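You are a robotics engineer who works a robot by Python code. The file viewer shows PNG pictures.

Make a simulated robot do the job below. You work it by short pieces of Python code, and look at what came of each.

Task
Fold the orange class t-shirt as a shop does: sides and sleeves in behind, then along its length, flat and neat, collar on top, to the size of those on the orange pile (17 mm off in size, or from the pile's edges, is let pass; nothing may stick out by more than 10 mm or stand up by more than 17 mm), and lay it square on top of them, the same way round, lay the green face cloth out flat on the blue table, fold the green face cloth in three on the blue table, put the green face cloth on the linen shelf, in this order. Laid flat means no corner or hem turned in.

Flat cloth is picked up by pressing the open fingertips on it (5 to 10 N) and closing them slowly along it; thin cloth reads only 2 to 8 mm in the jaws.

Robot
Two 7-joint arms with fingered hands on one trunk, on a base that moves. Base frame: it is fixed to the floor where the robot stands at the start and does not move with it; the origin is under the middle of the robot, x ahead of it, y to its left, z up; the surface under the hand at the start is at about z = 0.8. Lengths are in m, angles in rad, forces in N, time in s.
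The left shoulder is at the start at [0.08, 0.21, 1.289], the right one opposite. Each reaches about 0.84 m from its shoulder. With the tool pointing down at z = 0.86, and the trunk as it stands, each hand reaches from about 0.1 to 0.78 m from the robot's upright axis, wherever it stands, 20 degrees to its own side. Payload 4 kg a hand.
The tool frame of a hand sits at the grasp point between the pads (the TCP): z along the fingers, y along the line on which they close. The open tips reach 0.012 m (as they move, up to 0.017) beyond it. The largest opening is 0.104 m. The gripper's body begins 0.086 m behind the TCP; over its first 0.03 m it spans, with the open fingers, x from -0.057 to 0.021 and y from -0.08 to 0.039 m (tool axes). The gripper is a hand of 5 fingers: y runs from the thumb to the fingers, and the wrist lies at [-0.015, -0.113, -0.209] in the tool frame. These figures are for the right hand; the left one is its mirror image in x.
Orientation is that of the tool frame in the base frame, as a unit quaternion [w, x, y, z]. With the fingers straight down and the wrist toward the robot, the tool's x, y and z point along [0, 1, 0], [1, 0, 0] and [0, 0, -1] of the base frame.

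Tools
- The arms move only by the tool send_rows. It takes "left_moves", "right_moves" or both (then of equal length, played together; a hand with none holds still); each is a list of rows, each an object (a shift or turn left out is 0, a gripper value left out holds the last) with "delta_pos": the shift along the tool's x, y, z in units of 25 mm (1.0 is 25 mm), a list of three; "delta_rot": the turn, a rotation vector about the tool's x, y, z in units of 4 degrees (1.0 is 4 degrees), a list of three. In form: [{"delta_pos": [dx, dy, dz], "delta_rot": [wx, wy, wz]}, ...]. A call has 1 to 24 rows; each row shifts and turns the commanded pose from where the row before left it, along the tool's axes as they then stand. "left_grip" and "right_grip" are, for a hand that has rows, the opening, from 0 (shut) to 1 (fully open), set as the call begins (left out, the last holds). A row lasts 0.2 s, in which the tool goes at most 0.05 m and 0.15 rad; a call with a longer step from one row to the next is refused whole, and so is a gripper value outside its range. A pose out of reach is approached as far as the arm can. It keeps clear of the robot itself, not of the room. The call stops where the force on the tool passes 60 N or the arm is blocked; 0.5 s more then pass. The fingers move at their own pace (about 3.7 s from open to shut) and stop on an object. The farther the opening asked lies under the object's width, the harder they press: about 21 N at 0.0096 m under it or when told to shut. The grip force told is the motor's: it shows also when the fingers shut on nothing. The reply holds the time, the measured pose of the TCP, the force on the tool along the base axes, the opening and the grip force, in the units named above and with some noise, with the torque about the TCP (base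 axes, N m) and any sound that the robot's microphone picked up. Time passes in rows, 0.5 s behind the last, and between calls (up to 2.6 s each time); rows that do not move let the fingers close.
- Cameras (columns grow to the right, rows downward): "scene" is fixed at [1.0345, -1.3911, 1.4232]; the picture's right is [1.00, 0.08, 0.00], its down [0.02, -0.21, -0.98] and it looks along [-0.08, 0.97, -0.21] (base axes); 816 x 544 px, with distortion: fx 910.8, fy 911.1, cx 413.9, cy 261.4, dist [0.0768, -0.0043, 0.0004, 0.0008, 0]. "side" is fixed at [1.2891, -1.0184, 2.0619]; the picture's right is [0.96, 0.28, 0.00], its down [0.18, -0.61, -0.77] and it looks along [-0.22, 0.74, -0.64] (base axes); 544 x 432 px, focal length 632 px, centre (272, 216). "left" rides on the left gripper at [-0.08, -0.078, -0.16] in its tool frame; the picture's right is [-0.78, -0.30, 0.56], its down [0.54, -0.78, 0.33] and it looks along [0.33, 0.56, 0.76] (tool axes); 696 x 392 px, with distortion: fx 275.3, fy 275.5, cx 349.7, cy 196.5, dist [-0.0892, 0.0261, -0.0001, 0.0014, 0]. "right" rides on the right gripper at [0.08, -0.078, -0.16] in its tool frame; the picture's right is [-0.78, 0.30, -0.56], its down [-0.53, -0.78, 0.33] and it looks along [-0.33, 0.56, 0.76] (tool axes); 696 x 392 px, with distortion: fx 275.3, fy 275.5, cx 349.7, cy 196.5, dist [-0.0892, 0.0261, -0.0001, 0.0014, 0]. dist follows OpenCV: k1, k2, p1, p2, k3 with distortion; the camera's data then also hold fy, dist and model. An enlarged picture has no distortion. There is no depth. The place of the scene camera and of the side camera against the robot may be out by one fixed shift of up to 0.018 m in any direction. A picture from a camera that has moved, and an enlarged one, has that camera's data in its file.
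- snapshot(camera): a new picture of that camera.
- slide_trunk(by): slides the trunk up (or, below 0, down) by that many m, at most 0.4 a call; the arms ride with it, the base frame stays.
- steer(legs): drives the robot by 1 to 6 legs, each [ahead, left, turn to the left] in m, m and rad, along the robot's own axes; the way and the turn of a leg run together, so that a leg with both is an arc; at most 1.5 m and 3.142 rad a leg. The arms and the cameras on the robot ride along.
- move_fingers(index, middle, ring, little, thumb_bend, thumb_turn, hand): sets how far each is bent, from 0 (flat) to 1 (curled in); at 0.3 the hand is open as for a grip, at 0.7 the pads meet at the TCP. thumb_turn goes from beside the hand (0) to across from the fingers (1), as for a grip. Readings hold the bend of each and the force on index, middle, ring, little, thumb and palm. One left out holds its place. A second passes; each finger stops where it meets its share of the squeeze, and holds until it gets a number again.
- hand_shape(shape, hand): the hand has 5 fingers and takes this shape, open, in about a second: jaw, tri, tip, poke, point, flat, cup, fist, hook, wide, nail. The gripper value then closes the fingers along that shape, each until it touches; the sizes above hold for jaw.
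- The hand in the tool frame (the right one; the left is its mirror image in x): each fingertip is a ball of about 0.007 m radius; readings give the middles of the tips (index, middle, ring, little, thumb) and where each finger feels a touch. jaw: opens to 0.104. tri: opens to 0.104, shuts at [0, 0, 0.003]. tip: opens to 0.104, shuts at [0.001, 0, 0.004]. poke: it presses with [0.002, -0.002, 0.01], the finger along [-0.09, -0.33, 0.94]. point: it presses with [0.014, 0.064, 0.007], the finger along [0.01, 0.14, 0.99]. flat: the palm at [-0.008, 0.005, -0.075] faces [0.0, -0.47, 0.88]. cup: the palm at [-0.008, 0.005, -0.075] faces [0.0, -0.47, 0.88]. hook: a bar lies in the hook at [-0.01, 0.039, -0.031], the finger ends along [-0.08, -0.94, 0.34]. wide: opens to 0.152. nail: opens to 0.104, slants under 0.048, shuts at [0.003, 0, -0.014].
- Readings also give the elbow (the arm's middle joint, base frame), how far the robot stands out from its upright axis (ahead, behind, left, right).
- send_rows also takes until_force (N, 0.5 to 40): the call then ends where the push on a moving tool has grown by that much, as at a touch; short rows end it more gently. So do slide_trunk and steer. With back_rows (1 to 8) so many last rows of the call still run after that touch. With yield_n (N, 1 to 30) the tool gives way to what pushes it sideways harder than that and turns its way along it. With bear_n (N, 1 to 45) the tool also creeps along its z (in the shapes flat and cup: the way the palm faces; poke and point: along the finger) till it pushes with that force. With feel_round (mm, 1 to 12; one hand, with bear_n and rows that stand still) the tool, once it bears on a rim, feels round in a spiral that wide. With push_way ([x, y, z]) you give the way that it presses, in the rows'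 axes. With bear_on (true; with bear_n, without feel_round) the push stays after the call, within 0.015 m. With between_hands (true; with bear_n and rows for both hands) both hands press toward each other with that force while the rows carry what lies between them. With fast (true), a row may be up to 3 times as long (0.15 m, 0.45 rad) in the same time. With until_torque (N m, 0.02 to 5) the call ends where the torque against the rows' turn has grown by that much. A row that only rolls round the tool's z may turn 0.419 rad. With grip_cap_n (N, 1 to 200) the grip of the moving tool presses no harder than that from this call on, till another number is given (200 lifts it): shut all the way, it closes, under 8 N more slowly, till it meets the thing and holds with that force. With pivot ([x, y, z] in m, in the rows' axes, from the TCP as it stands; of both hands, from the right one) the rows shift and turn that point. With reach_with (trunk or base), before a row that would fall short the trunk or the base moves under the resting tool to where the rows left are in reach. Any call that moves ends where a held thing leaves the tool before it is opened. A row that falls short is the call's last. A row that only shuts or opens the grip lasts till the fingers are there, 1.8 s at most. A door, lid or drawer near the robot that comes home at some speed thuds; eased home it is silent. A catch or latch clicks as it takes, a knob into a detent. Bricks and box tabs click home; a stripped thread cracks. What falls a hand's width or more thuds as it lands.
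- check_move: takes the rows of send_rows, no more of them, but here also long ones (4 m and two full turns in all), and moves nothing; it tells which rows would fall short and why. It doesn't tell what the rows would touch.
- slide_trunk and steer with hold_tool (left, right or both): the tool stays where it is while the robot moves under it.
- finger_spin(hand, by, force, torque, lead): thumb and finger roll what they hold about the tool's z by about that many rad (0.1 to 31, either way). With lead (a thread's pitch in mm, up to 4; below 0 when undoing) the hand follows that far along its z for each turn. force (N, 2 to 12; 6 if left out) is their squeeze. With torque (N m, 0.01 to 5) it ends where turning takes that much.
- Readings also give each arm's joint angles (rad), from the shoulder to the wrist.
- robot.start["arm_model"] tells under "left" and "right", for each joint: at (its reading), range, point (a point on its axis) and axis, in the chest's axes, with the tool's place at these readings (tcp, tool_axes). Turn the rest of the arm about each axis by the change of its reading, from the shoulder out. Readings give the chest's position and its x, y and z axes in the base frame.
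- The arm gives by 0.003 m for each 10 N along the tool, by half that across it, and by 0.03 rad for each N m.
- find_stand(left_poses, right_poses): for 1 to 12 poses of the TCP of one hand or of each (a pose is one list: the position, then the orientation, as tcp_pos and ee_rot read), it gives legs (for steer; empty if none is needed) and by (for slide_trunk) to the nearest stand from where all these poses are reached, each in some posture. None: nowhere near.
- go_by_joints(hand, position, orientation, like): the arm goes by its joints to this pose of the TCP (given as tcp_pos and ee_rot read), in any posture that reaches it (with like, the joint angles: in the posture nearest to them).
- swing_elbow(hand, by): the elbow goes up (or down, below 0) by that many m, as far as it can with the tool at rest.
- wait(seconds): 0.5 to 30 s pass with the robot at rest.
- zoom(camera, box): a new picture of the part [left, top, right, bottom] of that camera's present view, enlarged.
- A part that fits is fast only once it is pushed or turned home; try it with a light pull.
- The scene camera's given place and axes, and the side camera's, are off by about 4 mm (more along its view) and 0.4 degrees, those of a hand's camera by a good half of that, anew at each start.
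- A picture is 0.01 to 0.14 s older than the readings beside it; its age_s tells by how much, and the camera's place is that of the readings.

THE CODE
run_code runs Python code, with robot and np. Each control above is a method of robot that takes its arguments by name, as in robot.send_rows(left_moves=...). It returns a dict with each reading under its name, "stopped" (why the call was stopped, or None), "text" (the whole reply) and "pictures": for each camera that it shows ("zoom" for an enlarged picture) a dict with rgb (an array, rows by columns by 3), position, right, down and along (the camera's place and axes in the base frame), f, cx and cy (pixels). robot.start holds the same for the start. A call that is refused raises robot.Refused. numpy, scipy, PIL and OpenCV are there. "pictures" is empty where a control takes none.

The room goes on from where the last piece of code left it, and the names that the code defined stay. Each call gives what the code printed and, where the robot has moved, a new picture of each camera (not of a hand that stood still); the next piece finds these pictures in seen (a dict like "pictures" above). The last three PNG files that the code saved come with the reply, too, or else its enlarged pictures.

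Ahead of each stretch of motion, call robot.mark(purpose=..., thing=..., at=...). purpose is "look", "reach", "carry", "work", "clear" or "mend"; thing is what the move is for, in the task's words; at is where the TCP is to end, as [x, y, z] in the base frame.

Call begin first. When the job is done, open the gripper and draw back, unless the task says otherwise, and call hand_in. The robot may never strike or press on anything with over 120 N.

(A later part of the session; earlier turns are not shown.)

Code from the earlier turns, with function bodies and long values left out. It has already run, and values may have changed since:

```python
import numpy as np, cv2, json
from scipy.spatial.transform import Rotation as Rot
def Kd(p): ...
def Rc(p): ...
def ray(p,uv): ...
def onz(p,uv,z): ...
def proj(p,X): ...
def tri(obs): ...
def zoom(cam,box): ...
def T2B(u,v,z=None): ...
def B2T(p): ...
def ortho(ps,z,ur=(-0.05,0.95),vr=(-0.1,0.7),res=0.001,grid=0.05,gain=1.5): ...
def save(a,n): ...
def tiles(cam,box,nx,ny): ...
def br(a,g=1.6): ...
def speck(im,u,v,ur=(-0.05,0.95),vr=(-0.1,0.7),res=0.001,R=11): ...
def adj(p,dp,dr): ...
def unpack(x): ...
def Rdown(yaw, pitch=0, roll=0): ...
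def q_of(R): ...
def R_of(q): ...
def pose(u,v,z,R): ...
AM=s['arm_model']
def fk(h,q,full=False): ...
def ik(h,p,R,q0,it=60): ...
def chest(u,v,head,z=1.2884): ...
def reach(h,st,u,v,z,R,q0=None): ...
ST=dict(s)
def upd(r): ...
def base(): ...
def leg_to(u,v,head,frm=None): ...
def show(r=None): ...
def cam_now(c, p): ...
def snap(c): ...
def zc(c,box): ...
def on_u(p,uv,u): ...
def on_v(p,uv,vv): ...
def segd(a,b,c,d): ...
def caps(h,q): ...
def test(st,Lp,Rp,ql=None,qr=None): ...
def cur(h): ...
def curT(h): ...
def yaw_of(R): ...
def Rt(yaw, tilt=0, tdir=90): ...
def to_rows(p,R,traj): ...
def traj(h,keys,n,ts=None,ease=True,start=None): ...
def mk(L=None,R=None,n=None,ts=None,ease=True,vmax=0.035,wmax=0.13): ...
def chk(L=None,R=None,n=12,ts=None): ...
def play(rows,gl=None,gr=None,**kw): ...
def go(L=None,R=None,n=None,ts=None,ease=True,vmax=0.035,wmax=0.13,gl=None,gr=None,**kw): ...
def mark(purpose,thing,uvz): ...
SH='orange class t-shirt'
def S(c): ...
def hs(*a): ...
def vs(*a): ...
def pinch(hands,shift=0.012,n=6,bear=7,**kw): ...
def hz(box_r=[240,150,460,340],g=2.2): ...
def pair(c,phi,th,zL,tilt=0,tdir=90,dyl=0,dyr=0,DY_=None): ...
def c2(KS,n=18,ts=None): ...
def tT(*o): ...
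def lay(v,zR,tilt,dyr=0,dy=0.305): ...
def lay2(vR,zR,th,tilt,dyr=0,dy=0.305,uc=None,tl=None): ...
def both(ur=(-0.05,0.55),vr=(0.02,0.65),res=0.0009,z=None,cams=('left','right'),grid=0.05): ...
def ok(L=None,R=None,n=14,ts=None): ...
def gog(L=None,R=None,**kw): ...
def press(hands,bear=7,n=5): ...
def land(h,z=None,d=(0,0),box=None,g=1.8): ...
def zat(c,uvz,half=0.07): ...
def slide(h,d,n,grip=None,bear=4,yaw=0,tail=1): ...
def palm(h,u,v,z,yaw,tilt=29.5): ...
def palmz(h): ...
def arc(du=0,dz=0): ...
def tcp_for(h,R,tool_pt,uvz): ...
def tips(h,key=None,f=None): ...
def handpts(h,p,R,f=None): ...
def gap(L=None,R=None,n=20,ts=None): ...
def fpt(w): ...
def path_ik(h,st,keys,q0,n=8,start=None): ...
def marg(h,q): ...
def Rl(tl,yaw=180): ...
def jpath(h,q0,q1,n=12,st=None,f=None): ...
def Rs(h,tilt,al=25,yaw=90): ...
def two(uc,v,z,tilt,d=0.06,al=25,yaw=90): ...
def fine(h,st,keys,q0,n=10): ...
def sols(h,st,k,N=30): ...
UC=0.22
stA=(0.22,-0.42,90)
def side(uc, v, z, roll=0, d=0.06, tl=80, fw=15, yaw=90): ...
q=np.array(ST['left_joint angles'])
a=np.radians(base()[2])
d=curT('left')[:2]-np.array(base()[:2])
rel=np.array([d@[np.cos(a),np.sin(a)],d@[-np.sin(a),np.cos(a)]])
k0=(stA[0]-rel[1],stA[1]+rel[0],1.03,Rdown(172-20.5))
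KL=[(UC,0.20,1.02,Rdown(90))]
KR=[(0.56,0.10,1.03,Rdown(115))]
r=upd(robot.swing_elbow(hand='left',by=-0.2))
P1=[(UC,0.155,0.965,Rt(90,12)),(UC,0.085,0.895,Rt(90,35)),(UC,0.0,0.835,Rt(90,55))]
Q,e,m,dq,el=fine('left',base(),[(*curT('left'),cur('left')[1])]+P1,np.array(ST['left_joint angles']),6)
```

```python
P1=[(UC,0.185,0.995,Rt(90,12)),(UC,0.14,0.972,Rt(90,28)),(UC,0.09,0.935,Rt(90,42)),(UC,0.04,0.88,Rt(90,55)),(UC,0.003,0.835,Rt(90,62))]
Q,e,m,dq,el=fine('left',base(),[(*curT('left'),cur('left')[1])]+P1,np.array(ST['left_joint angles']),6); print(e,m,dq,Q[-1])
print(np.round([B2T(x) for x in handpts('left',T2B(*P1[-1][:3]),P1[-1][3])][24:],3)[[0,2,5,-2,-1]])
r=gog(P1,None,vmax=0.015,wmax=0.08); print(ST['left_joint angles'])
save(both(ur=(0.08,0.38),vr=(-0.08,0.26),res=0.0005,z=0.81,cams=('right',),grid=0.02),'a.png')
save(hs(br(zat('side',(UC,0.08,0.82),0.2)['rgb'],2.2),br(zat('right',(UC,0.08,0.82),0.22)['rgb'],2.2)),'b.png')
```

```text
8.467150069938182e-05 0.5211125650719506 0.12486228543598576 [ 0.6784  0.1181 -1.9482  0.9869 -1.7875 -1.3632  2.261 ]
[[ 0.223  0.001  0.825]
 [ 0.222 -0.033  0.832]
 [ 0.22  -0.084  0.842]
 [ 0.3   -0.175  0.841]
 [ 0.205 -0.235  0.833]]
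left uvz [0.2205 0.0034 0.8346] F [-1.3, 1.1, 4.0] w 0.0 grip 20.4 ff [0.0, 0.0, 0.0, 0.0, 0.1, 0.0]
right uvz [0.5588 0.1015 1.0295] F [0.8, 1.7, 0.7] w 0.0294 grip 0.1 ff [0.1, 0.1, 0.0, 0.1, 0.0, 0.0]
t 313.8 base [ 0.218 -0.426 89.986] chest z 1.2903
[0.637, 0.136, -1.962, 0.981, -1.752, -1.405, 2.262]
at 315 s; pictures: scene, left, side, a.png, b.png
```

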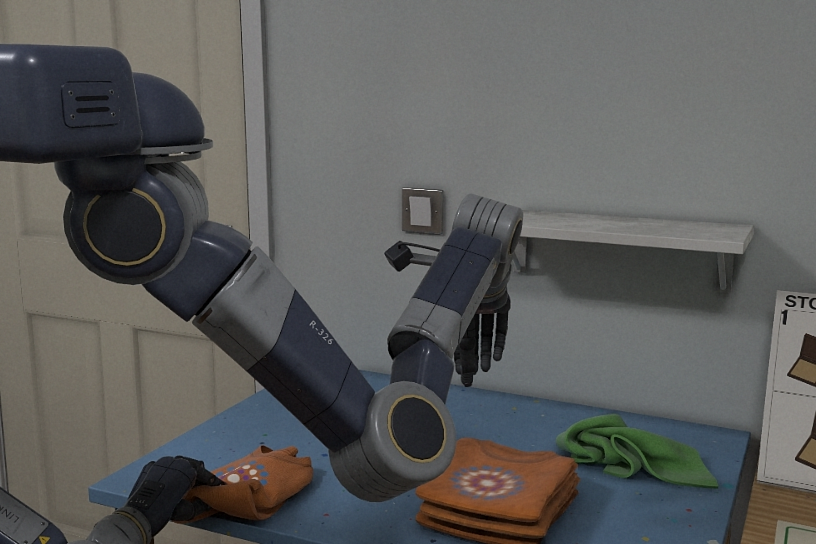

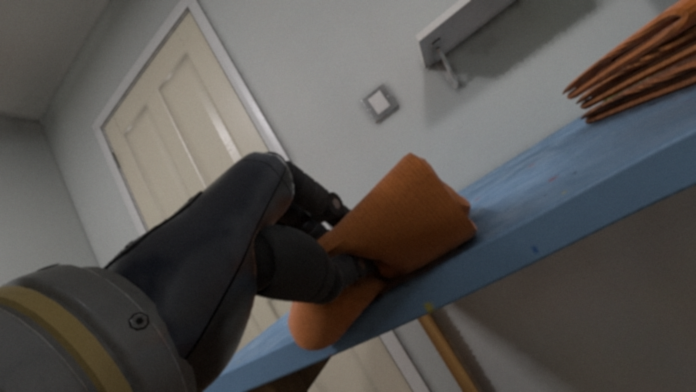

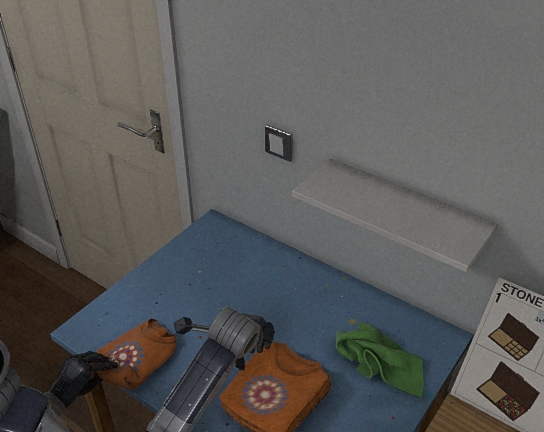

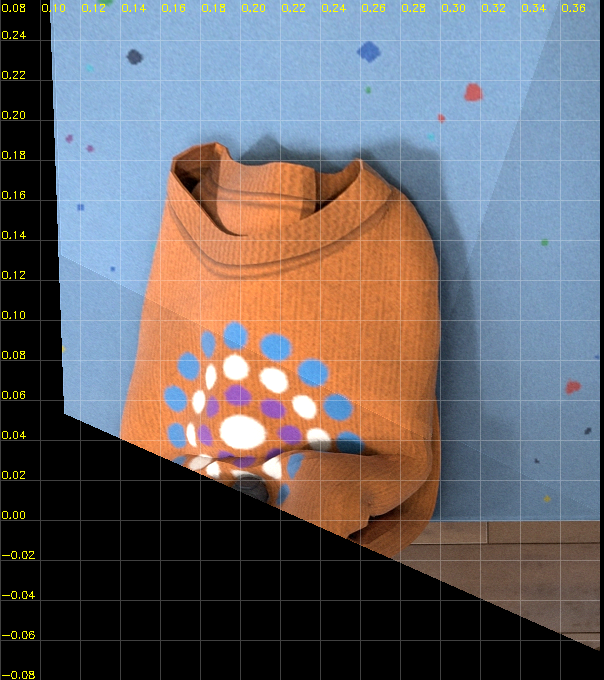

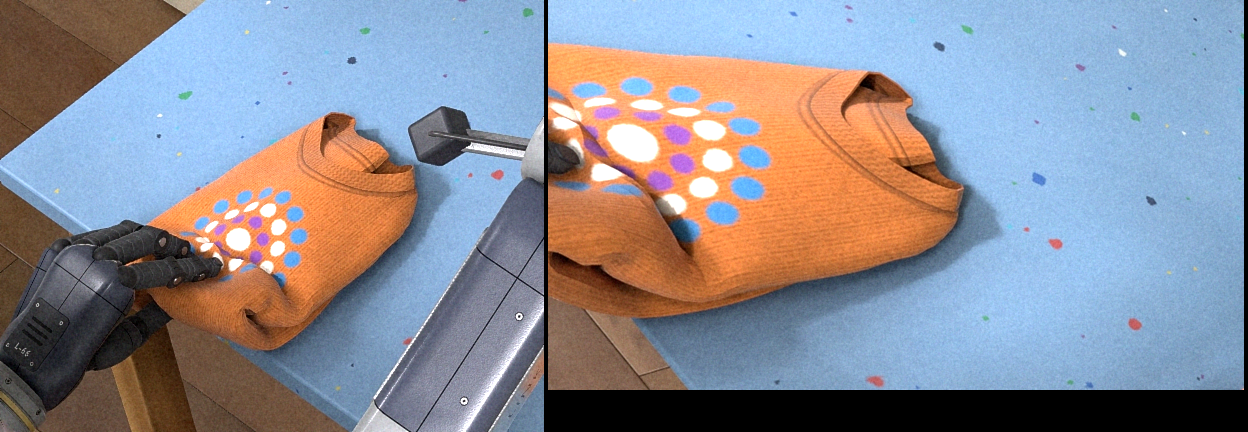

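```python
ps=zat('scene',(UC,0.03,0.83),0.15); pd=zat('side',(UC,0.03,0.83),0.15); pl=zc('left',[250,130,560,392])
save(hs(br(ps['rgb'],2.2),br(pd['rgb'],2.3)),'a.png'); save(br(pl['rgb'],2.4),'b.png'); print(ps['rgb'].shape,pd['rgb'].shape,pl['rgb'].shape)
```

```text
(542, 816, 3) (432, 544, 3) (390, 696, 3)
at 315 s; pictures: a.png, b.png
```

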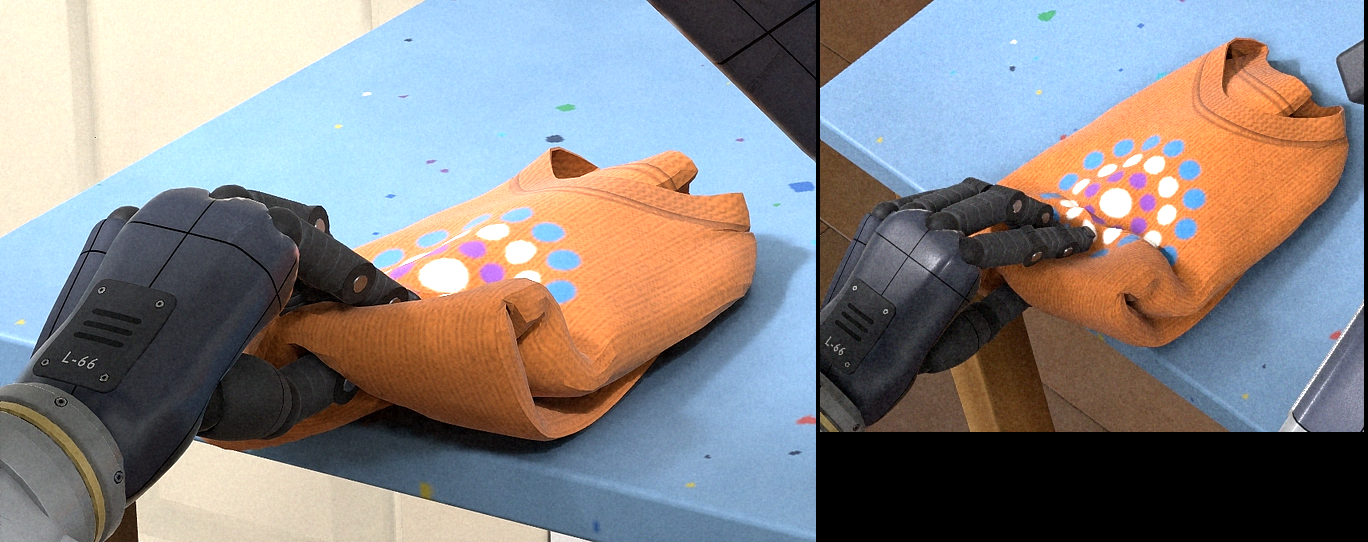

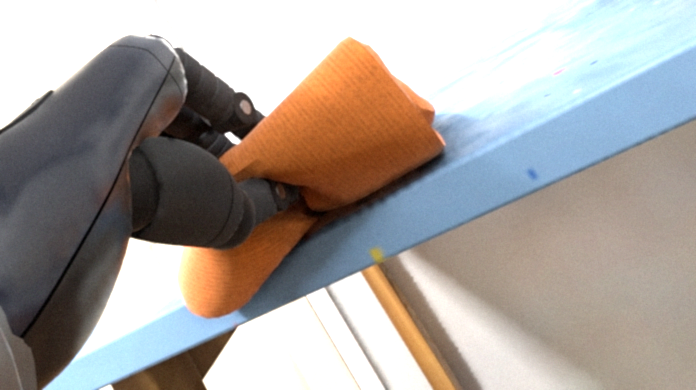

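```python
K=[(UC,-0.014,0.824,Rt(90,70))]
mark('mend',SH,K[-1][:3])
r=gog(K,None,vmax=0.008,wmax=0.05)
p,R=cur('left'); w=0.04
K=[(*B2T(p+R[:,1]*w/2),R)]
r=go(K,None,n=7,ease=False,gl=w/0.104); show(r); print(tips('left'))
im1=br(zat('scene',(UC,0.03,0.83),0.15)['rgb'],2.2)
t=curT('left'); K=[(UC,t[1]-0.025,t[2]-0.012,R),(UC,-0.085,t[2]-0.02,Rt(90,66)),(UC-0.01,-0.11,t[2],Rt(90,55))]
print(ok(K,None))
save(hs(im1,br(zat('side',(UC,0.03,0.83),0.15)['rgb'],2.3)),'a.png')
```

```text
left uvz [ 0.22   -0.0136  0.8242] F [-1.6, 2.4, 2.6] w 0.0 grip 20.8 ff [0.0, 0.0, 0.0, 0.0, 0.1, 0.0]
right uvz [0.5584 0.1019 1.0295] F [1.6, 0.7, 1.6] w 0.0294 grip 0.1 ff [0.0, 0.1, 0.1, 0.0, 0.1, 0.0]
t 316.5 base [ 0.218 -0.426 89.986] chest z 1.2901
left uvz [ 0.2201 -0.0064  0.8426] F [-0.9, -0.1, -1.0] w 0.0402 grip 0.0 ff [0.0, 0.0, 0.1, 0.1, 0.1, 0.0]
right uvz [0.5587 0.1016 1.0295] F [1.5, 0.7, 1.5] w 0.0294 grip 0.1 ff [0.0, 0.1, 0.0, 0.0, 0.0, 0.0]
t 318.2 base [ 0.218 -0.426 89.986] chest z 1.29
[[ 0.2264  0.0065  0.8665]
 [ 0.2094  0.0067  0.8656]
 [ 0.1931  0.0026  0.8682]
 [ 0.177  -0.0071  0.875 ]
 [ 0.22   -0.0132  0.8161]]
True
at 318 s; pictures: scene, left, side, a.png
```

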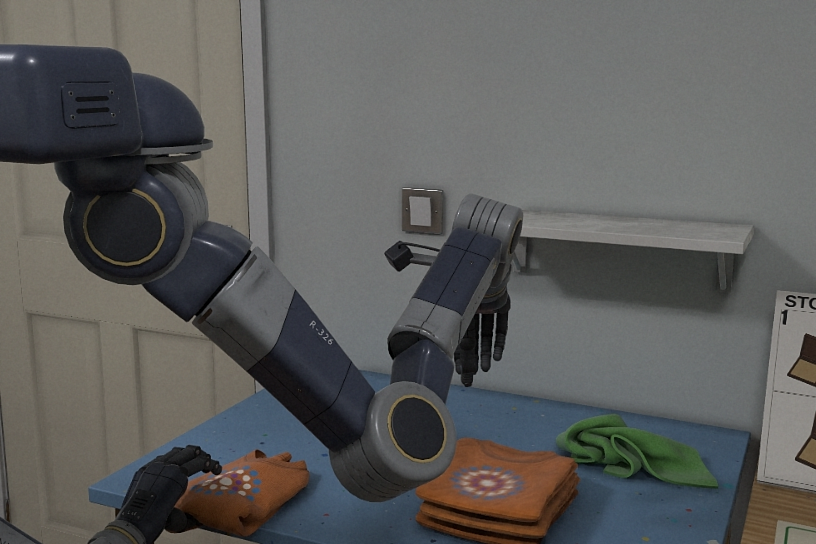

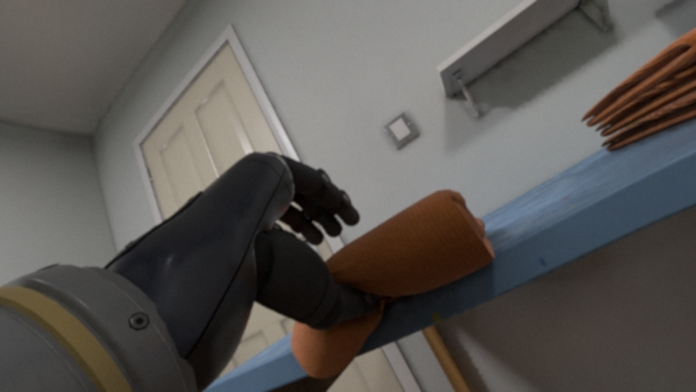

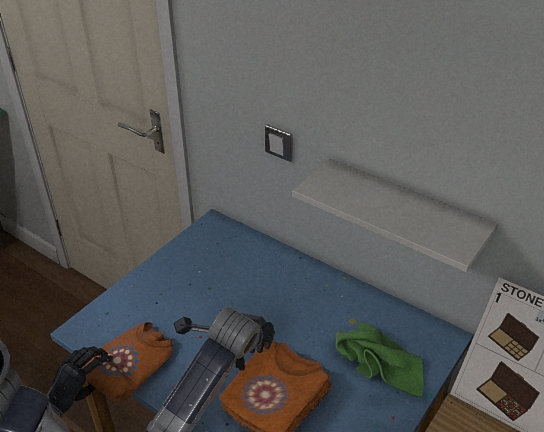

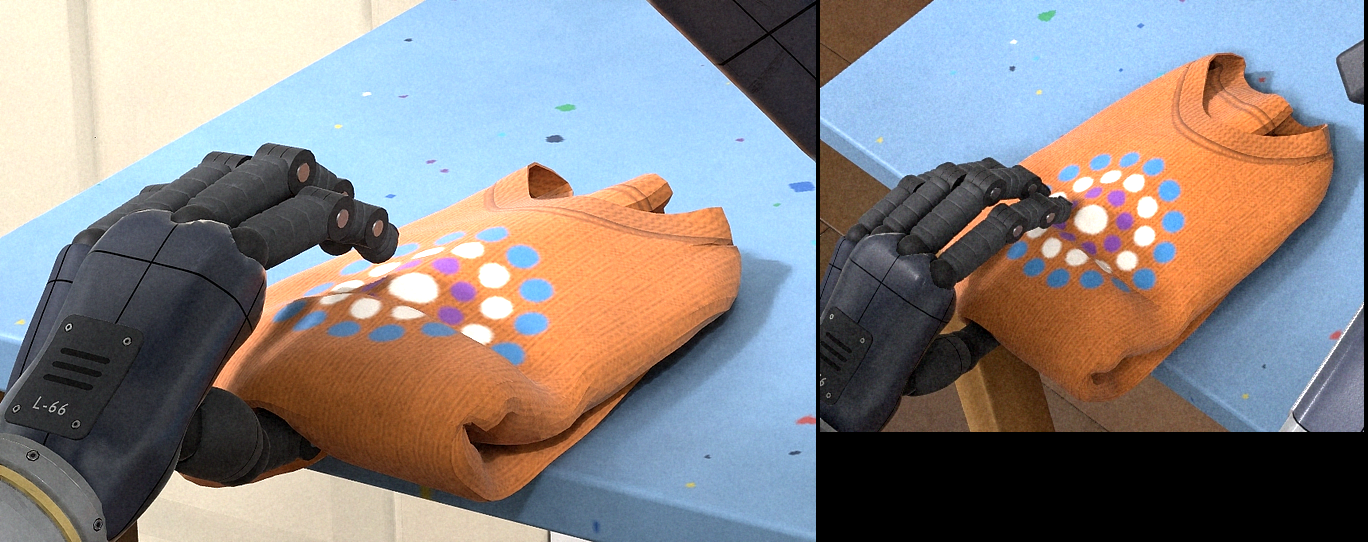

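```python
st=base(); t=curT('left'); R=cur('left')[1]
preL,preR=side(UC,-0.035,0.80,0,0.155)
KLo=[(UC,-0.02,0.83,R),(UC,-0.085,0.822,Rt(90,64))]
for name,mid in {'a':[(0.15,-0.12,0.86,Rt(100,25,90)),(0.06,-0.08,0.86,Rl(35,165))],'b':[(0.13,-0.11,0.83,Rs('left',25,25,110)),(0.065,-0.07,0.82,Rl(50,170))]}.items():
    keys=[(*t,R)]+KLo+mid+[preL]
    Q,e,m,dq,el=fine('left',st,keys,np.array(ST['left_joint angles']),8); print(name,e,m,dq); print(np.round(Q[7::8],2),np.round(el[7::8],2))
KR=[(0.47,0.0,0.95,Rl(25,50)),(0.40,-0.04,0.86,Rl(60,0)),preR]
Q,e,m,dq,el=fine('right',st,[(*curT('right'),cur('right')[1])]+KR,np.array(ST['right_joint angles']),8); print(e,m,dq); print(np.round(Q[7::8],2),np.round(el[7::8],2))
def pts_min(h,keys,n=20,ts=None,f=None):
    for p,R in traj(h,keys,n,ts):
        P=np.array([B2T(x) for x in handpts(h,p,R,f)])
        tb=P[(P[:,1]>-0.012)&(P[:,0]>-0.02)]; pl_=P[(P[:,0]>0.45)&(P[:,1]>0.045)]
        print(np.round(B2T(p),3),'table',np.round(tb[:,2].min(),3) if len(tb) else None,'pile',np.round(pl_[:,2].min(),3) if len(pl_) else None)
FO=[[0.006,0.059,0.003],[-0.011,0.059,0.004],[-0.028,0.06,0],[-0.043,0.057,-0.019],[0,-0.06,0.002]]
pts_min('right',KR,10,f=FO)
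```

```text
a 0.0002957921134783804 0.050000000000000044 0.47579782978678864
[[ 0.79 -0.11 -1.67  0.78 -2.35 -1.39  2.49]
 [ 0.12 -0.26 -1.01  0.94 -2.35 -1.36  2.42]
 [ 0.35 -0.89 -0.61  1.87 -1.85 -0.38  1.6 ]
 [ 1.77 -0.7  -1.3   1.86 -0.7  -1.61  0.72]
 [ 1.82 -0.01 -1.37  1.37  0.73 -1.55  1.3 ]] [[ 0.02 -0.39  0.99]
 [ 0.   -0.44  1.  ]
 [ 0.08 -0.58  1.11]
 [ 0.21 -0.33  1.06]
 [ 0.02 -0.37  0.99]]
b 0.22165777841455853 0.04999999999999982 0.7406457239225382
[[ 0.79 -0.11 -1.67  0.78 -2.35 -1.39  2.49]
 [ 0.12 -0.26 -1.01  0.94 -2.35 -1.36  2.42]
 [-0.04 -0.74 -0.32  1.75 -2.02 -0.36  2.38]
 [ 1.82 -1.1  -0.25  1.92 -2.81  0.99  2.74]
 [ 1.82 -0.87 -0.23  1.68 -2.81  1.37  2.95]] [[ 0.02 -0.39  0.99]
 [ 0.   -0.44  1.  ]
 [-0.01 -0.56  1.08]
 [ 0.28 -0.29  1.17]
 [ 0.24 -0.29  1.11]]
1.745330369032506e-05 0.062271579344442385 0.1866467972039032
[[ 0.88  0.58 -1.    1.78  0.36 -1.94  0.92]
 [ 0.98  0.17 -0.75  1.63  0.52 -1.82  1.44]
 [ 1.09  0.01 -0.64  1.36  0.74 -1.55  1.3 ]] [[ 0.56 -0.26  1.03]
 [ 0.46 -0.34  0.99]
 [ 0.42 -0.37  0.99]]
[0.541 0.078 1.015] table 1.007 pile 1.007
[0.517 0.047 0.996] table 0.98 pile 0.98
[0.489 0.017 0.97 ] table 0.946 pile 0.946
[ 0.461 -0.007  0.94 ] table 0.907 pile None
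[ 0.43  -0.027  0.903] table 0.862 pile None
[ 0.405 -0.039  0.869] table 1.025 pile 1.025
[ 0.391 -0.04   0.843] table 0.983 pile None
[ 0.382 -0.039  0.823] table 0.95 pile None
[ 0.377 -0.037  0.809] table 0.923 pile None
[ 0.375 -0.035  0.8  ] table 0.905 pile None
at 318 s; pictures: none, as the robot has not moved
```

```python
KL=[(UC,-0.02,0.83,R),(UC,-0.075,0.822,Rt(90,66)),(UC-0.03,-0.115,0.84,Rt(92,45,90))]
preR=side(UC,-0.04,0.80,0,0.15)[1]
KR=[(0.47,0.0,0.95,Rl(25,50)),(0.40,-0.045,0.86,Rl(60,0)),preR]
print(gap(KL,KR,ts=[0.3,0.65,1]))
mark('mend',SH,(UC+0.055,-0.03,0.805))
r=gog(KL,KR,ts=[0.3,0.65,1],vmax=0.025,gr=0.85)
print(ST['left_joint angles'],ST['right_joint angles'])
ps=zat('scene',(UC,0.03,0.81),0.16); pd=zat('side',(UC,0.03,0.81),0.17); pl=zc('left',[250,100,560,362]); pr=zc('right',[100,60,450,392])
save(hs(br(ps['rgb'],2.2),br(pd['rgb'],2.3)),'a.png'); save(hs(br(pl['rgb'],2.0),br(pr['rgb'],2.2)),'b.png')
```

```text
[0.36  0.345 0.329 0.309 0.286 0.263 0.241 0.222 0.204 0.189 0.176 0.167 0.16  0.157 0.157 0.16  0.164 0.17  0.175 0.18 ]
left uvz [ 0.1898 -0.1154  0.8407] F [-0.5, 1.0, 0.2] w 0.04 grip 0.0 ff [0.0, 0.1, 0.0, 0.0, 0.0, 0.0]
right uvz [ 0.3708 -0.0396  0.8002] F [1.9, 2.2, 2.6] w 0.0883 grip 0.2 ff [0.0, 0.1, 0.0, 0.0, 0.0, 0.1]
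t 327.1 base [ 0.218 -0.426 89.986] chest z 1.2906
[-0.063, -0.599, -0.646, 1.471, -2.272, -0.902, 2.204] [1.098, -0.045, -0.607, 1.4, 0.7, -1.56, 1.276]
at 327 s; pictures: scene, right, left, side, a.png, b.png
```

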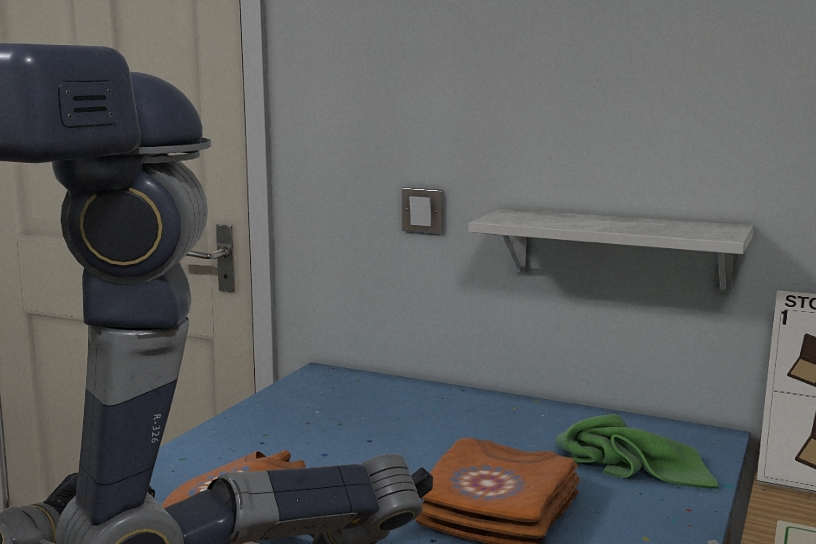

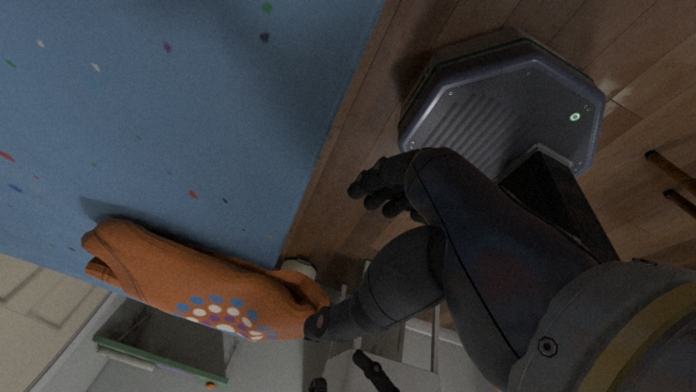

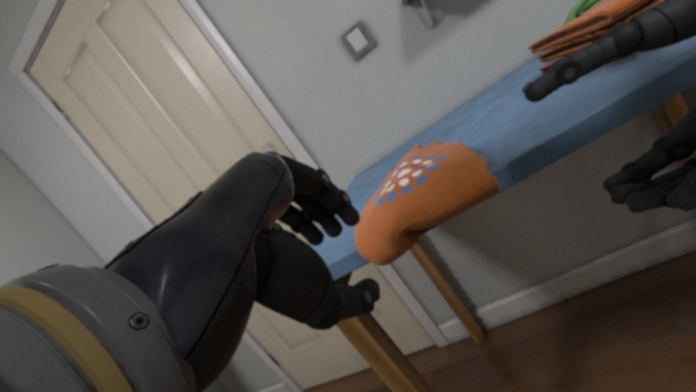

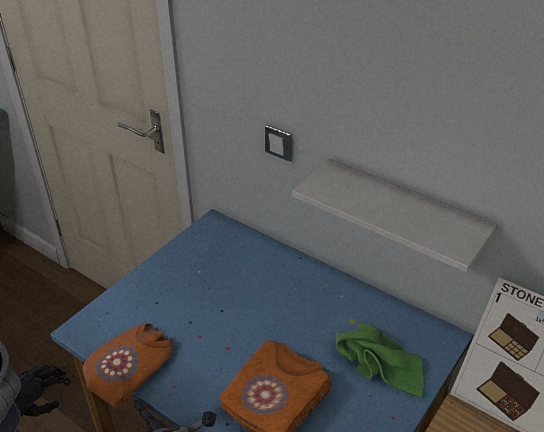

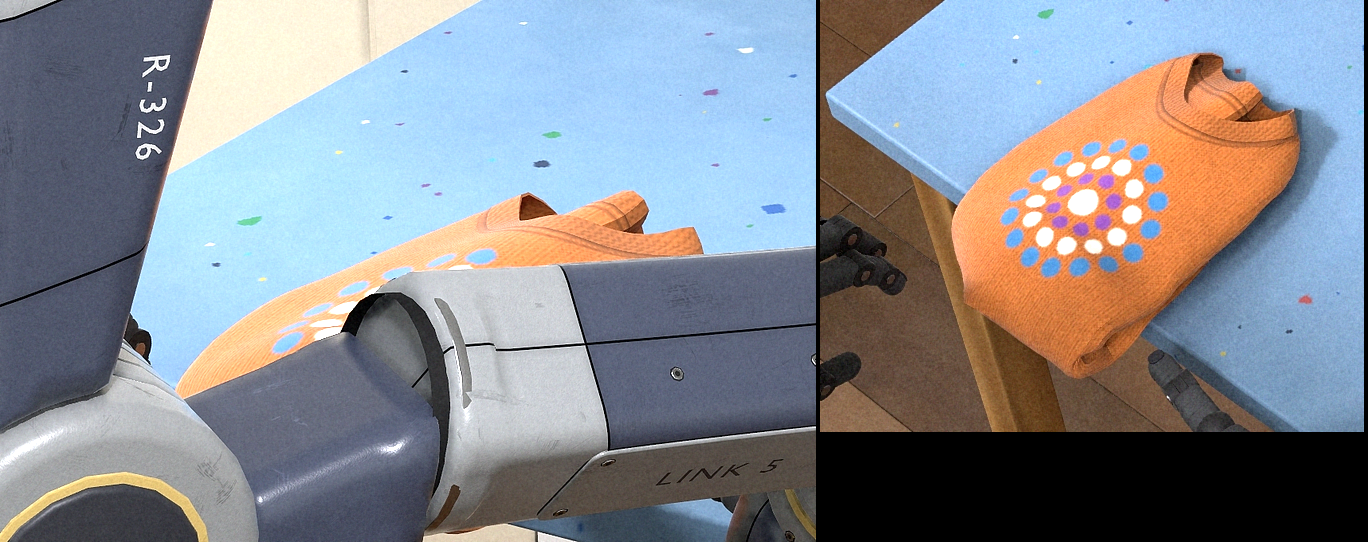

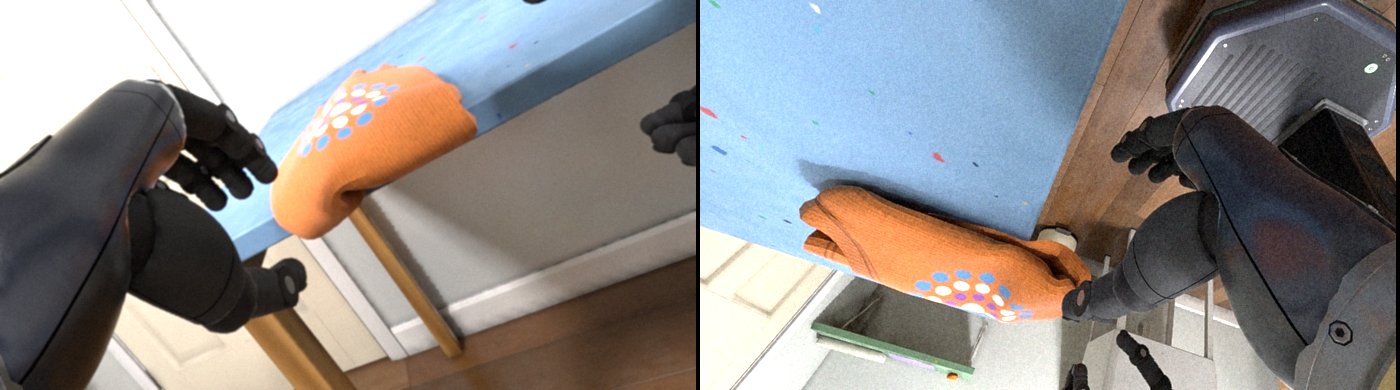

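```python
print('R corner',tT((pd,(262,372)),(pl,(474,132)),(pr,(385,268))))
print('R side on u=.295',[np.round(on_u(pr,px,0.295),3) for px in [(355,228),(375,250),(390,275),(335,240),(350,265),(345,285)]])
print('L corner',[np.round(on_v(pl,px,v),3) for px in [(305,237),(272,200),(350,190)] for v in(-0.03,-0.05)])
print('tip L',tT((pd,(147,303)),(pl,(305,237))))
st=base(); qn=np.array(ST['left_joint angles'])
preL=side(UC,-0.06,0.82,0,0.17)[0]
qp,e,el=reach('left',st,*preL,q0=np.array([1.0,-0.05,-0.6,1.4,0.7,-1.55,1.3])); print(qp,e,el)
FL=[[-a,b,c] for a,b,c in FO]
def jpath2(h,q0,q1,n=12,f=None):
    c,Rc_=chest(*base(),ST['chest position'][2])
    for t in np.linspace(0,1,n+1):
        T,A,pts,axs=fk(h,q0+(q1-q0)*t,True); p=c+Rc_@T; R=Rc_@A
        P=np.array([B2T(x) for x in handpts(h,p,R,f)]); o=P[(P[:,1]>-0.08)&(P[:,0]>-0.02)]
        print(round(t,2),'tcp',np.round(B2T(p),3),'elb',np.round(B2T(c+Rc_@pts[3]),2),'max v',np.round(P[:,1].max(),3),'minz near',np.round(o[:,2].min(),3) if len(o) else None)
jpath2('left',qn,qp)
```

```text
R corner (array([ 0.2939, -0.0502,  0.8025]), [1.9, 2.6, 2.3])
R side on u=.295 [array([ 0.295, -0.016,  0.782]), array([ 0.295, -0.038,  0.794]), array([ 0.295, -0.056,  0.809]), array([ 0.295, -0.005,  0.798]), array([ 0.295, -0.023,  0.813]), array([ 0.295, -0.024,  0.828])]
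L corner [array([ 0.159, -0.03 ,  0.78 ]), array([ 0.168, -0.05 ,  0.79 ]), array([ 0.156, -0.03 ,  0.819]), array([ 0.165, -0.05 ,  0.825]), array([ 0.209, -0.03 ,  0.796]), array([ 0.214, -0.05 ,  0.805])]
tip L (array([ 0.1767, -0.0493,  0.7846]), [10.1, 10.1])
[ 1.0798 -0.0665 -0.5055  1.4855  0.6783 -1.6731  1.248 ] 7.27034745072098e-05 [ 0.0363 -0.3748  0.9905]
0.0 tcp [ 0.19  -0.12   0.842] elb [-0.02 -0.53  1.05] max v -0.098 minz near None
0.08 tcp [ 0.128 -0.096  0.823] elb [ 0.   -0.52  1.04] max v -0.072 minz near 0.835
0.17 tcp [ 0.072 -0.09   0.799] elb [ 0.02 -0.51  1.04] max v -0.066 minz near 0.809
0.25 tcp [ 0.027 -0.098  0.773] elb [ 0.03 -0.5   1.03] max v -0.076 minz near 0.782
0.33 tcp [-0.003 -0.114  0.748] elb [ 0.04 -0.48  1.02] max v -0.095 minz near None
0.42 tcp [-0.017 -0.133  0.724] elb [ 0.05 -0.47  1.02] max v -0.088 minz near None
0.5 tcp [-0.015 -0.148  0.707] elb [ 0.05 -0.45  1.01] max v -0.071 minz near 0.868
0.58 tcp [-0.002 -0.156  0.697] elb [ 0.06 -0.44  1.01] max v -0.059 minz near 0.863
0.67 tcp [ 0.017 -0.152  0.698] elb [ 0.06 -0.42  1.  ] max v -0.049 minz near 0.863
0.75 tcp [ 0.036 -0.138  0.711] elb [ 0.06 -0.41  1.  ] max v -0.039 minz near None
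0.83 tcp [ 0.051 -0.115  0.736] elb [ 0.05 -0.4   1.  ] max v -0.03 minz near None
0.92 tcp [ 0.056 -0.087  0.774] elb [ 0.04 -0.38  0.99] max v -0.023 minz near None
1.0 tcp [ 0.05  -0.06   0.822] elb [ 0.04 -0.37  0.99] max v -0.02 minz near 0.795
at 327 s; pictures: none, as the robot has not moved
```

```python
c,Rc_=chest(*base(),ST['chest position'][2])
Rk=[Rc_@fk('left',qn+(qp-qn)*t,True)[1] for t in(0.25,0.5,0.75)]
preL=side(UC,-0.05,0.80,0,0.155)[0]
for name,ps_ in {'c':[(0.11,-0.11,0.81),(0.05,-0.12,0.78),(0.045,-0.10,0.77)],'d':[(0.13,-0.11,0.83),(0.07,-0.11,0.81),(0.05,-0.09,0.80)],'e':[(0.08,-0.10,0.80),(0.02,-0.12,0.76),(0.04,-0.10,0.76)]}.items():
    KL=[(*p_,R_) for p_,R_ in zip(ps_,Rk)]+[preL]
    Q,e,m,dq,el=fine('left',st,[(*curT('left'),cur('left')[1])]+KL,qn,8); print(name,round(e,4),round(m,2),round(dq,2),np.round(Q[-1],2),ok(KL,None))
    globals()['KL_'+name]=KL
pts_min('left',KL_d,12,f=FL); print(gap(KL_d,None))
```

```text
c 0.0001 0.05 0.18 [ 1.82 -0.15 -1.18  1.41  0.56 -1.64  1.17] True
d 0.0002 0.05 0.22 [ 1.82 -0.15 -1.17  1.41  0.56 -1.64  1.16] True
e 0.0001 0.05 0.17 [ 1.82 -0.15 -1.18  1.41  0.56 -1.64  1.17] True
[ 0.178 -0.114  0.839] table None pile None
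[ 0.162 -0.112  0.837] table None pile None
[ 0.142 -0.11   0.833] table None pile None
[ 0.119 -0.11   0.827] table None pile None
[ 0.091 -0.11   0.818] table None pile None
[ 0.07 -0.11  0.81] table None pile None
[ 0.058 -0.105  0.804] table None pile None
[ 0.051 -0.095  0.8  ] table 0.965 pile None
[ 0.051 -0.084  0.8  ] table None pile None
[ 0.054 -0.072  0.8  ] table None pile None
[ 0.059 -0.06   0.8  ] table None pile None
[ 0.065 -0.05   0.8  ] table None pile None
[0.182 0.191 0.203 0.206 0.186 0.17  0.172 0.186 0.211 0.242 0.281 0.288 0.291 0.293 0.294 0.294 0.293 0.292 0.29  0.288]
at 327 s; pictures: scene, side
```

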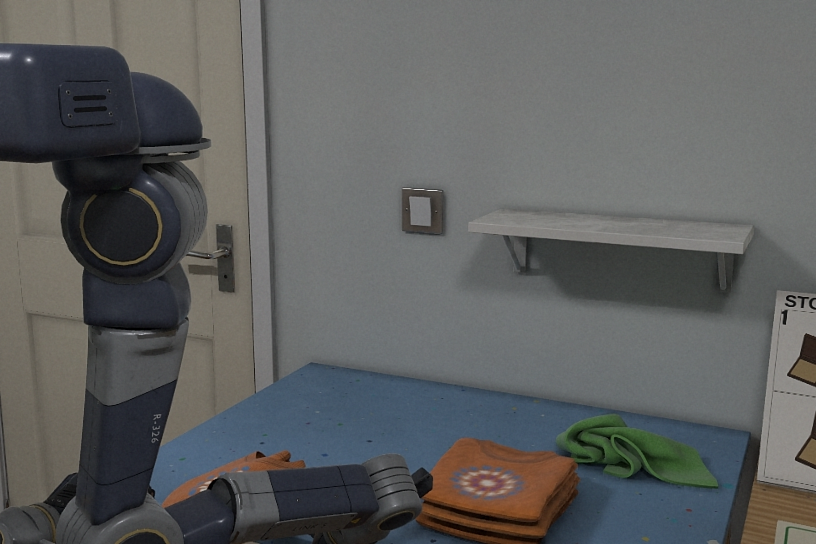

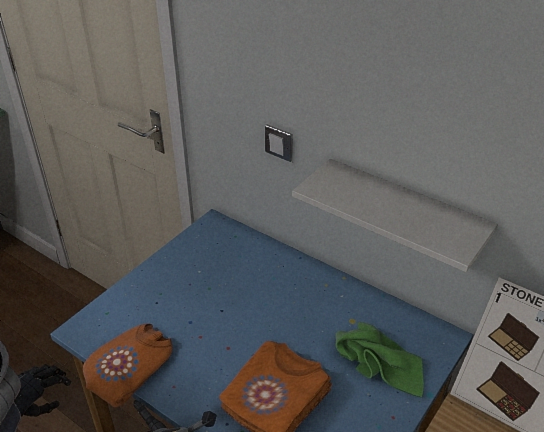

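```python
seq=[side(UC,-0.05,0.80,0,0.155),side(UC,-0.03,0.805),side(UC,-0.02,0.91,15),side(UC,0.02,1.05,30)]
Q,e,m,dq,el=fine('left',st,[s[0] for s in seq],np.array([1.82,-0.15,-1.17,1.41,0.56,-1.64,1.16]),8); print(round(e,4),round(m,2),round(dq,2),np.round(Q[7::8],2))
mark('mend',SH,(UC-0.05,-0.03,0.805))
r=gog(KL_d,None,vmax=0.025,gl=0.85); print(ST['left_joint angles'])
pl=zc('left',[246,60,596,392]); pr=zc('right',[100,60,450,392]); pd=zat('side',(UC,0.03,0.81),0.17)
save(hs(br(pl['rgb'],2.0),br(pr['rgb'],2.2)),'b.png')
pl2=zat('left',(0.15,-0.025,0.80),0.08); pr2=zat('right',(0.295,-0.025,0.80),0.08)
save(hs(br(pl2['rgb'],2.2),br(pr2['rgb'],2.6)),'a.png')
```

```text
0.1286 0.05 0.19 [[ 1.7  -0.37 -1.16  1.45  0.38 -1.52  1.24]
 [ 1.82 -0.3  -1.5   1.69  0.46 -1.96  1.84]
 [ 1.82 -0.17 -1.7   2.    0.71 -1.96  2.34]]
left uvz [ 0.0651 -0.0494  0.8   ] F [0.6, 1.1, 0.8] w 0.0886 grip 0.0 ff [0.0, 0.1, 0.0, 0.1, 0.1, 0.1]
right uvz [ 0.3702 -0.0395  0.8001] F [2.3, 2.9, 2.6] w 0.0883 grip 0.0 ff [0.1, 0.1, 0.0, 0.0, 0.0, 0.0]
t 335.4 base [ 0.218 -0.426 89.986] chest z 1.2901
[1.595, -0.126, -0.988, 1.424, 0.595, -1.625, 1.187]
at 335 s; pictures: scene, left, side, b.png, a.png
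```

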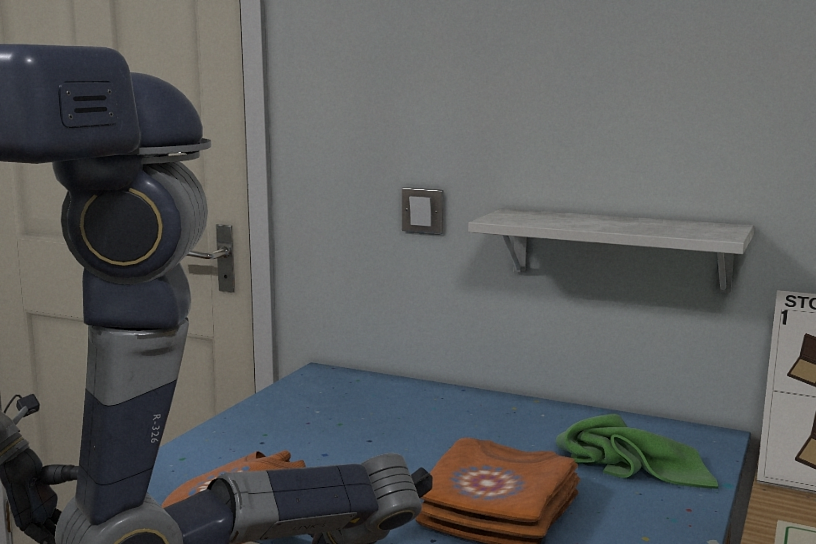

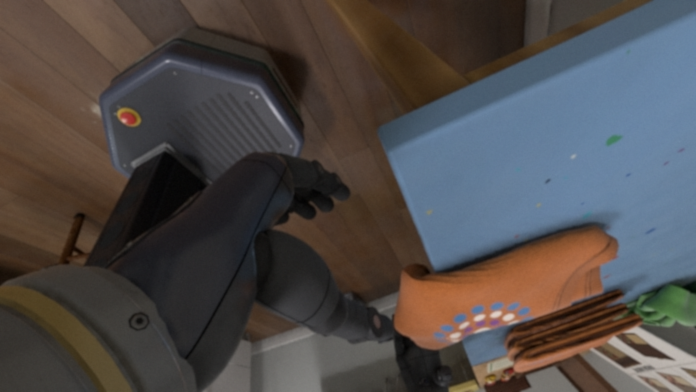

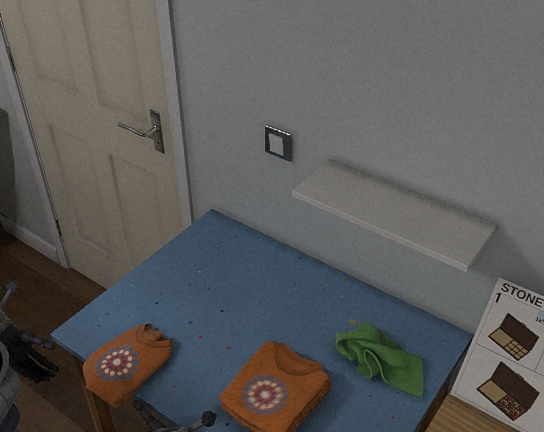

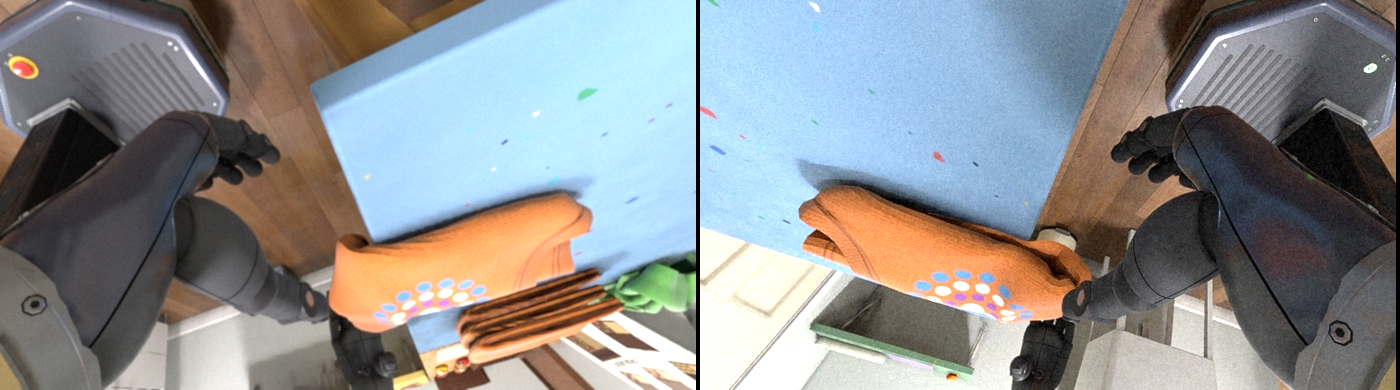

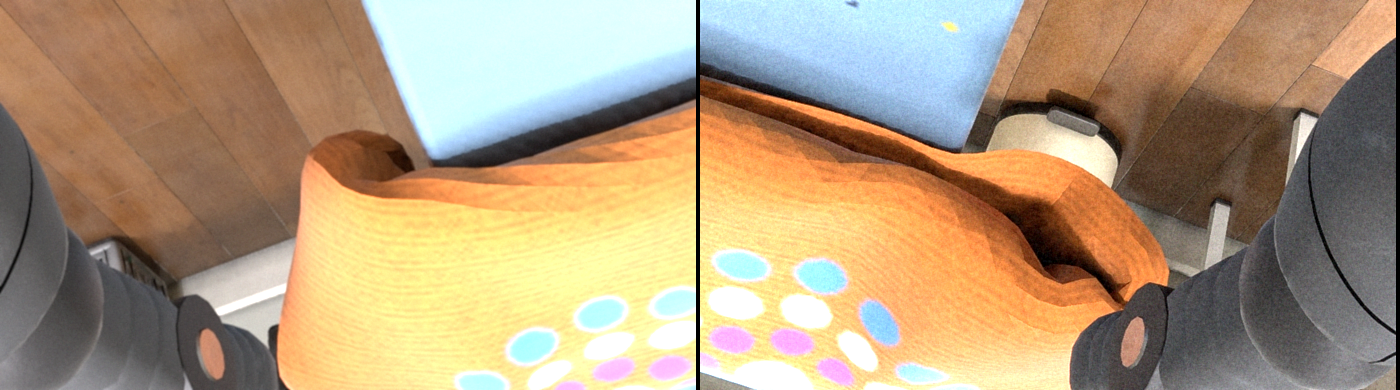

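```python
for u in(0.145,0.16,0.175): print(u,[np.round(on_u(pl2,px,u),3) for px in [(350,132),(306,163),(410,160),(290,270),(280,370),(370,192),(440,168),(500,210)]])
pd=zat('side',(0.17,-0.02,0.80),0.09); ps=zat('scene',(0.17,-0.02,0.80),0.1)
save(hs(br(pd['rgb'],2.3),br(ps['rgb'],2.3)),'a.png')
for u in(0.285,0.295,0.305): print(u,[np.round(on_u(pr2,px,u),3) for px in [(270,152),(330,152),(410,190),(465,270),(440,300),(340,215),(345,270),(300,220),(250,180)]])
```

```text
0.145 [array([ 0.145, -0.018,  0.79 ]), array([ 0.145, -0.031,  0.793]), array([ 0.145, -0.007,  0.801]), array([ 0.145, -0.043,  0.816]), array([ 0.145, -0.052,  0.836]), array([ 0.145, -0.019,  0.805]), array([ 0.145, -0.002,  0.806]), array([0.145, 0.006, 0.819])]
0.16 [array([ 0.16 , -0.018,  0.782]), array([ 0.16 , -0.032,  0.786]), array([ 0.16 , -0.007,  0.795]), array([ 0.16 , -0.045,  0.81 ]), array([ 0.16 , -0.054,  0.831]), array([ 0.16 , -0.019,  0.799]), array([ 0.16 , -0.001,  0.799]), array([0.16 , 0.007, 0.814])]
0.175 [array([ 0.175, -0.019,  0.775]), array([ 0.175, -0.033,  0.779]), array([ 0.175, -0.007,  0.788]), array([ 0.175, -0.047,  0.805]), array([ 0.175, -0.057,  0.827]), array([ 0.175, -0.02 ,  0.793]), array([ 0.175, -0.001,  0.793]), array([0.175, 0.008, 0.808])]
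0.285 [array([ 0.285, -0.002,  0.795]), array([ 0.285, -0.016,  0.789]), array([ 0.285, -0.039,  0.791]), array([ 0.285, -0.058,  0.806]), array([ 0.285, -0.054,  0.815]), array([ 0.285, -0.024,  0.804]), array([ 0.285, -0.03 ,  0.816]), array([ 0.285, -0.015,  0.808]), array([ 0.285, -0.   ,  0.803])]
0.295 [array([ 0.295, -0.002,  0.799]), array([ 0.295, -0.016,  0.794]), array([ 0.295, -0.037,  0.796]), array([ 0.295, -0.056,  0.81 ]), array([ 0.295, -0.052,  0.819]), array([ 0.295, -0.023,  0.808]), array([ 0.295, -0.028,  0.819]), array([ 0.295, -0.015,  0.812]), array([ 0.295, -0.   ,  0.807])]
0.305 [array([ 0.305, -0.002,  0.804]), array([ 0.305, -0.015,  0.799]), array([ 0.305, -0.036,  0.801]), array([ 0.305, -0.054,  0.814]), array([ 0.305, -0.05 ,  0.822]), array([ 0.305, -0.022,  0.812]), array([ 0.305, -0.027,  0.823]), array([ 0.305, -0.014,  0.816]), array([ 0.305, -0.   ,  0.811])]
at 335 s; pictures: a.png
```

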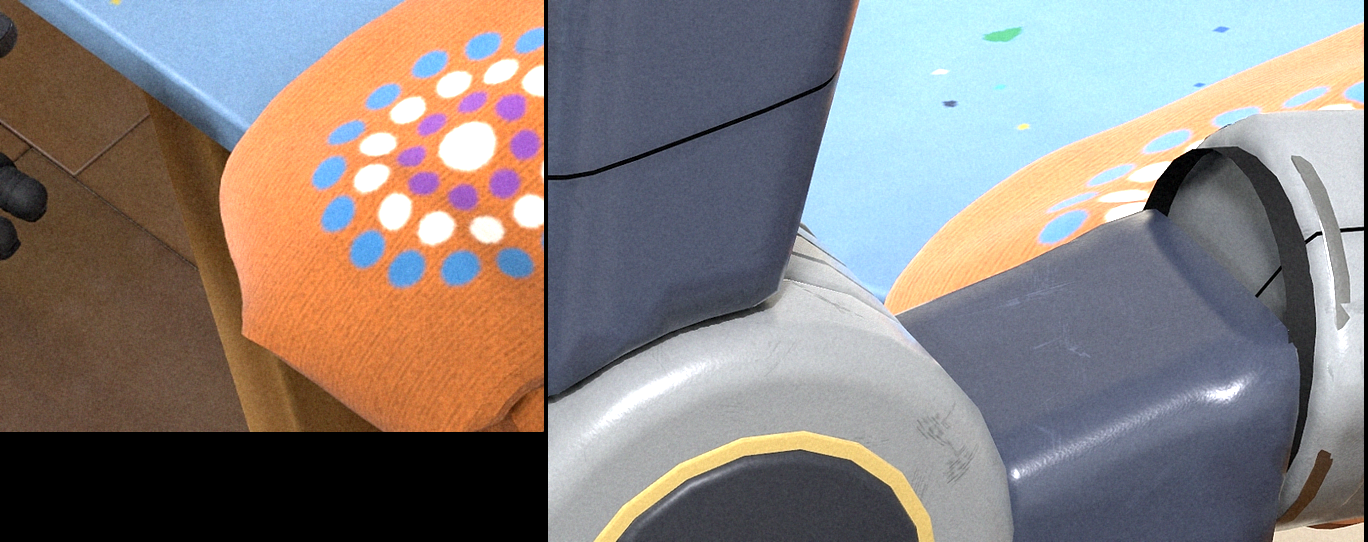

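```python
RL,RR=side(UC,0,0)[0][3],side(UC,0,0)[1][3]
KL=[(0.11,-0.036,0.815,RL),(0.19,-0.027,0.818,RL)]; KR=[(0.33,-0.033,0.812,RR),(0.272,-0.027,0.813,RR)]
print(gap(KL,KR)); print(tips('left',KL[-1],FL),tips('right',KR[-1]))
r=gog(KL,KR,vmax=0.018,gl=1.0,gr=0.6)
print(tips('left'),tips('right'))
pl2=zat('left',(0.17,-0.025,0.80),0.09); pr2=zat('right',(0.285,-0.025,0.81),0.09)
save(hs(br(pl2['rgb'],2.2),br(pr2['rgb'],2.6)),'a.png'); save(br(zat('side',(UC,0.0,0.81),0.14)['rgb'],2.3),'b.png')
```

```text
[0.278 0.274 0.268 0.261 0.253 0.244 0.234 0.222 0.21  0.196 0.182 0.167 0.151 0.136 0.12  0.105 0.091 0.079 0.068 0.058]
[[ 0.1814 -0.0231  0.7594]
 [ 0.1868 -0.0393  0.7592]
 [ 0.1872 -0.0567  0.7589]
 [ 0.1735 -0.0759  0.7652]
 [ 0.202  -0.0238  0.8767]] [[ 0.2785 -0.0234  0.7615]
 [ 0.2738 -0.039   0.7625]
 [ 0.273  -0.0554  0.7618]
 [ 0.2841 -0.0752  0.7641]
 [ 0.2602 -0.0237  0.8649]]
left uvz [ 0.1909 -0.0281  0.8187] F [-3.0, 3.0, 1.0] w 0.0989 grip 0.0 ff [0.1, 0.0, 0.0, 0.0, 0.0, 0.0]
right uvz [ 0.2723 -0.0278  0.8125] F [0.8, 1.9, 0.7] w 0.0637 grip 0.0 ff [0.0, 0.0, 0.1, 0.1, 0.0, 0.0]
t 338.7 base [ 0.218 -0.426 89.986] chest z 1.2897
[[ 0.1824 -0.0241  0.7601]
 [ 0.1879 -0.0397  0.7601]
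 [ 0.1883 -0.0577  0.7594]
 [ 0.1749 -0.0771  0.7667]
 [ 0.2027 -0.0259  0.8777]] [[ 0.276  -0.0221  0.7744]
 [ 0.2725 -0.0383  0.7735]
 [ 0.2729 -0.0558  0.7743]
 [ 0.28   -0.0736  0.7743]
 [ 0.2631 -0.0257  0.8506]]
at 339 s; pictures: scene, right, left, side, a.png, b.png
```

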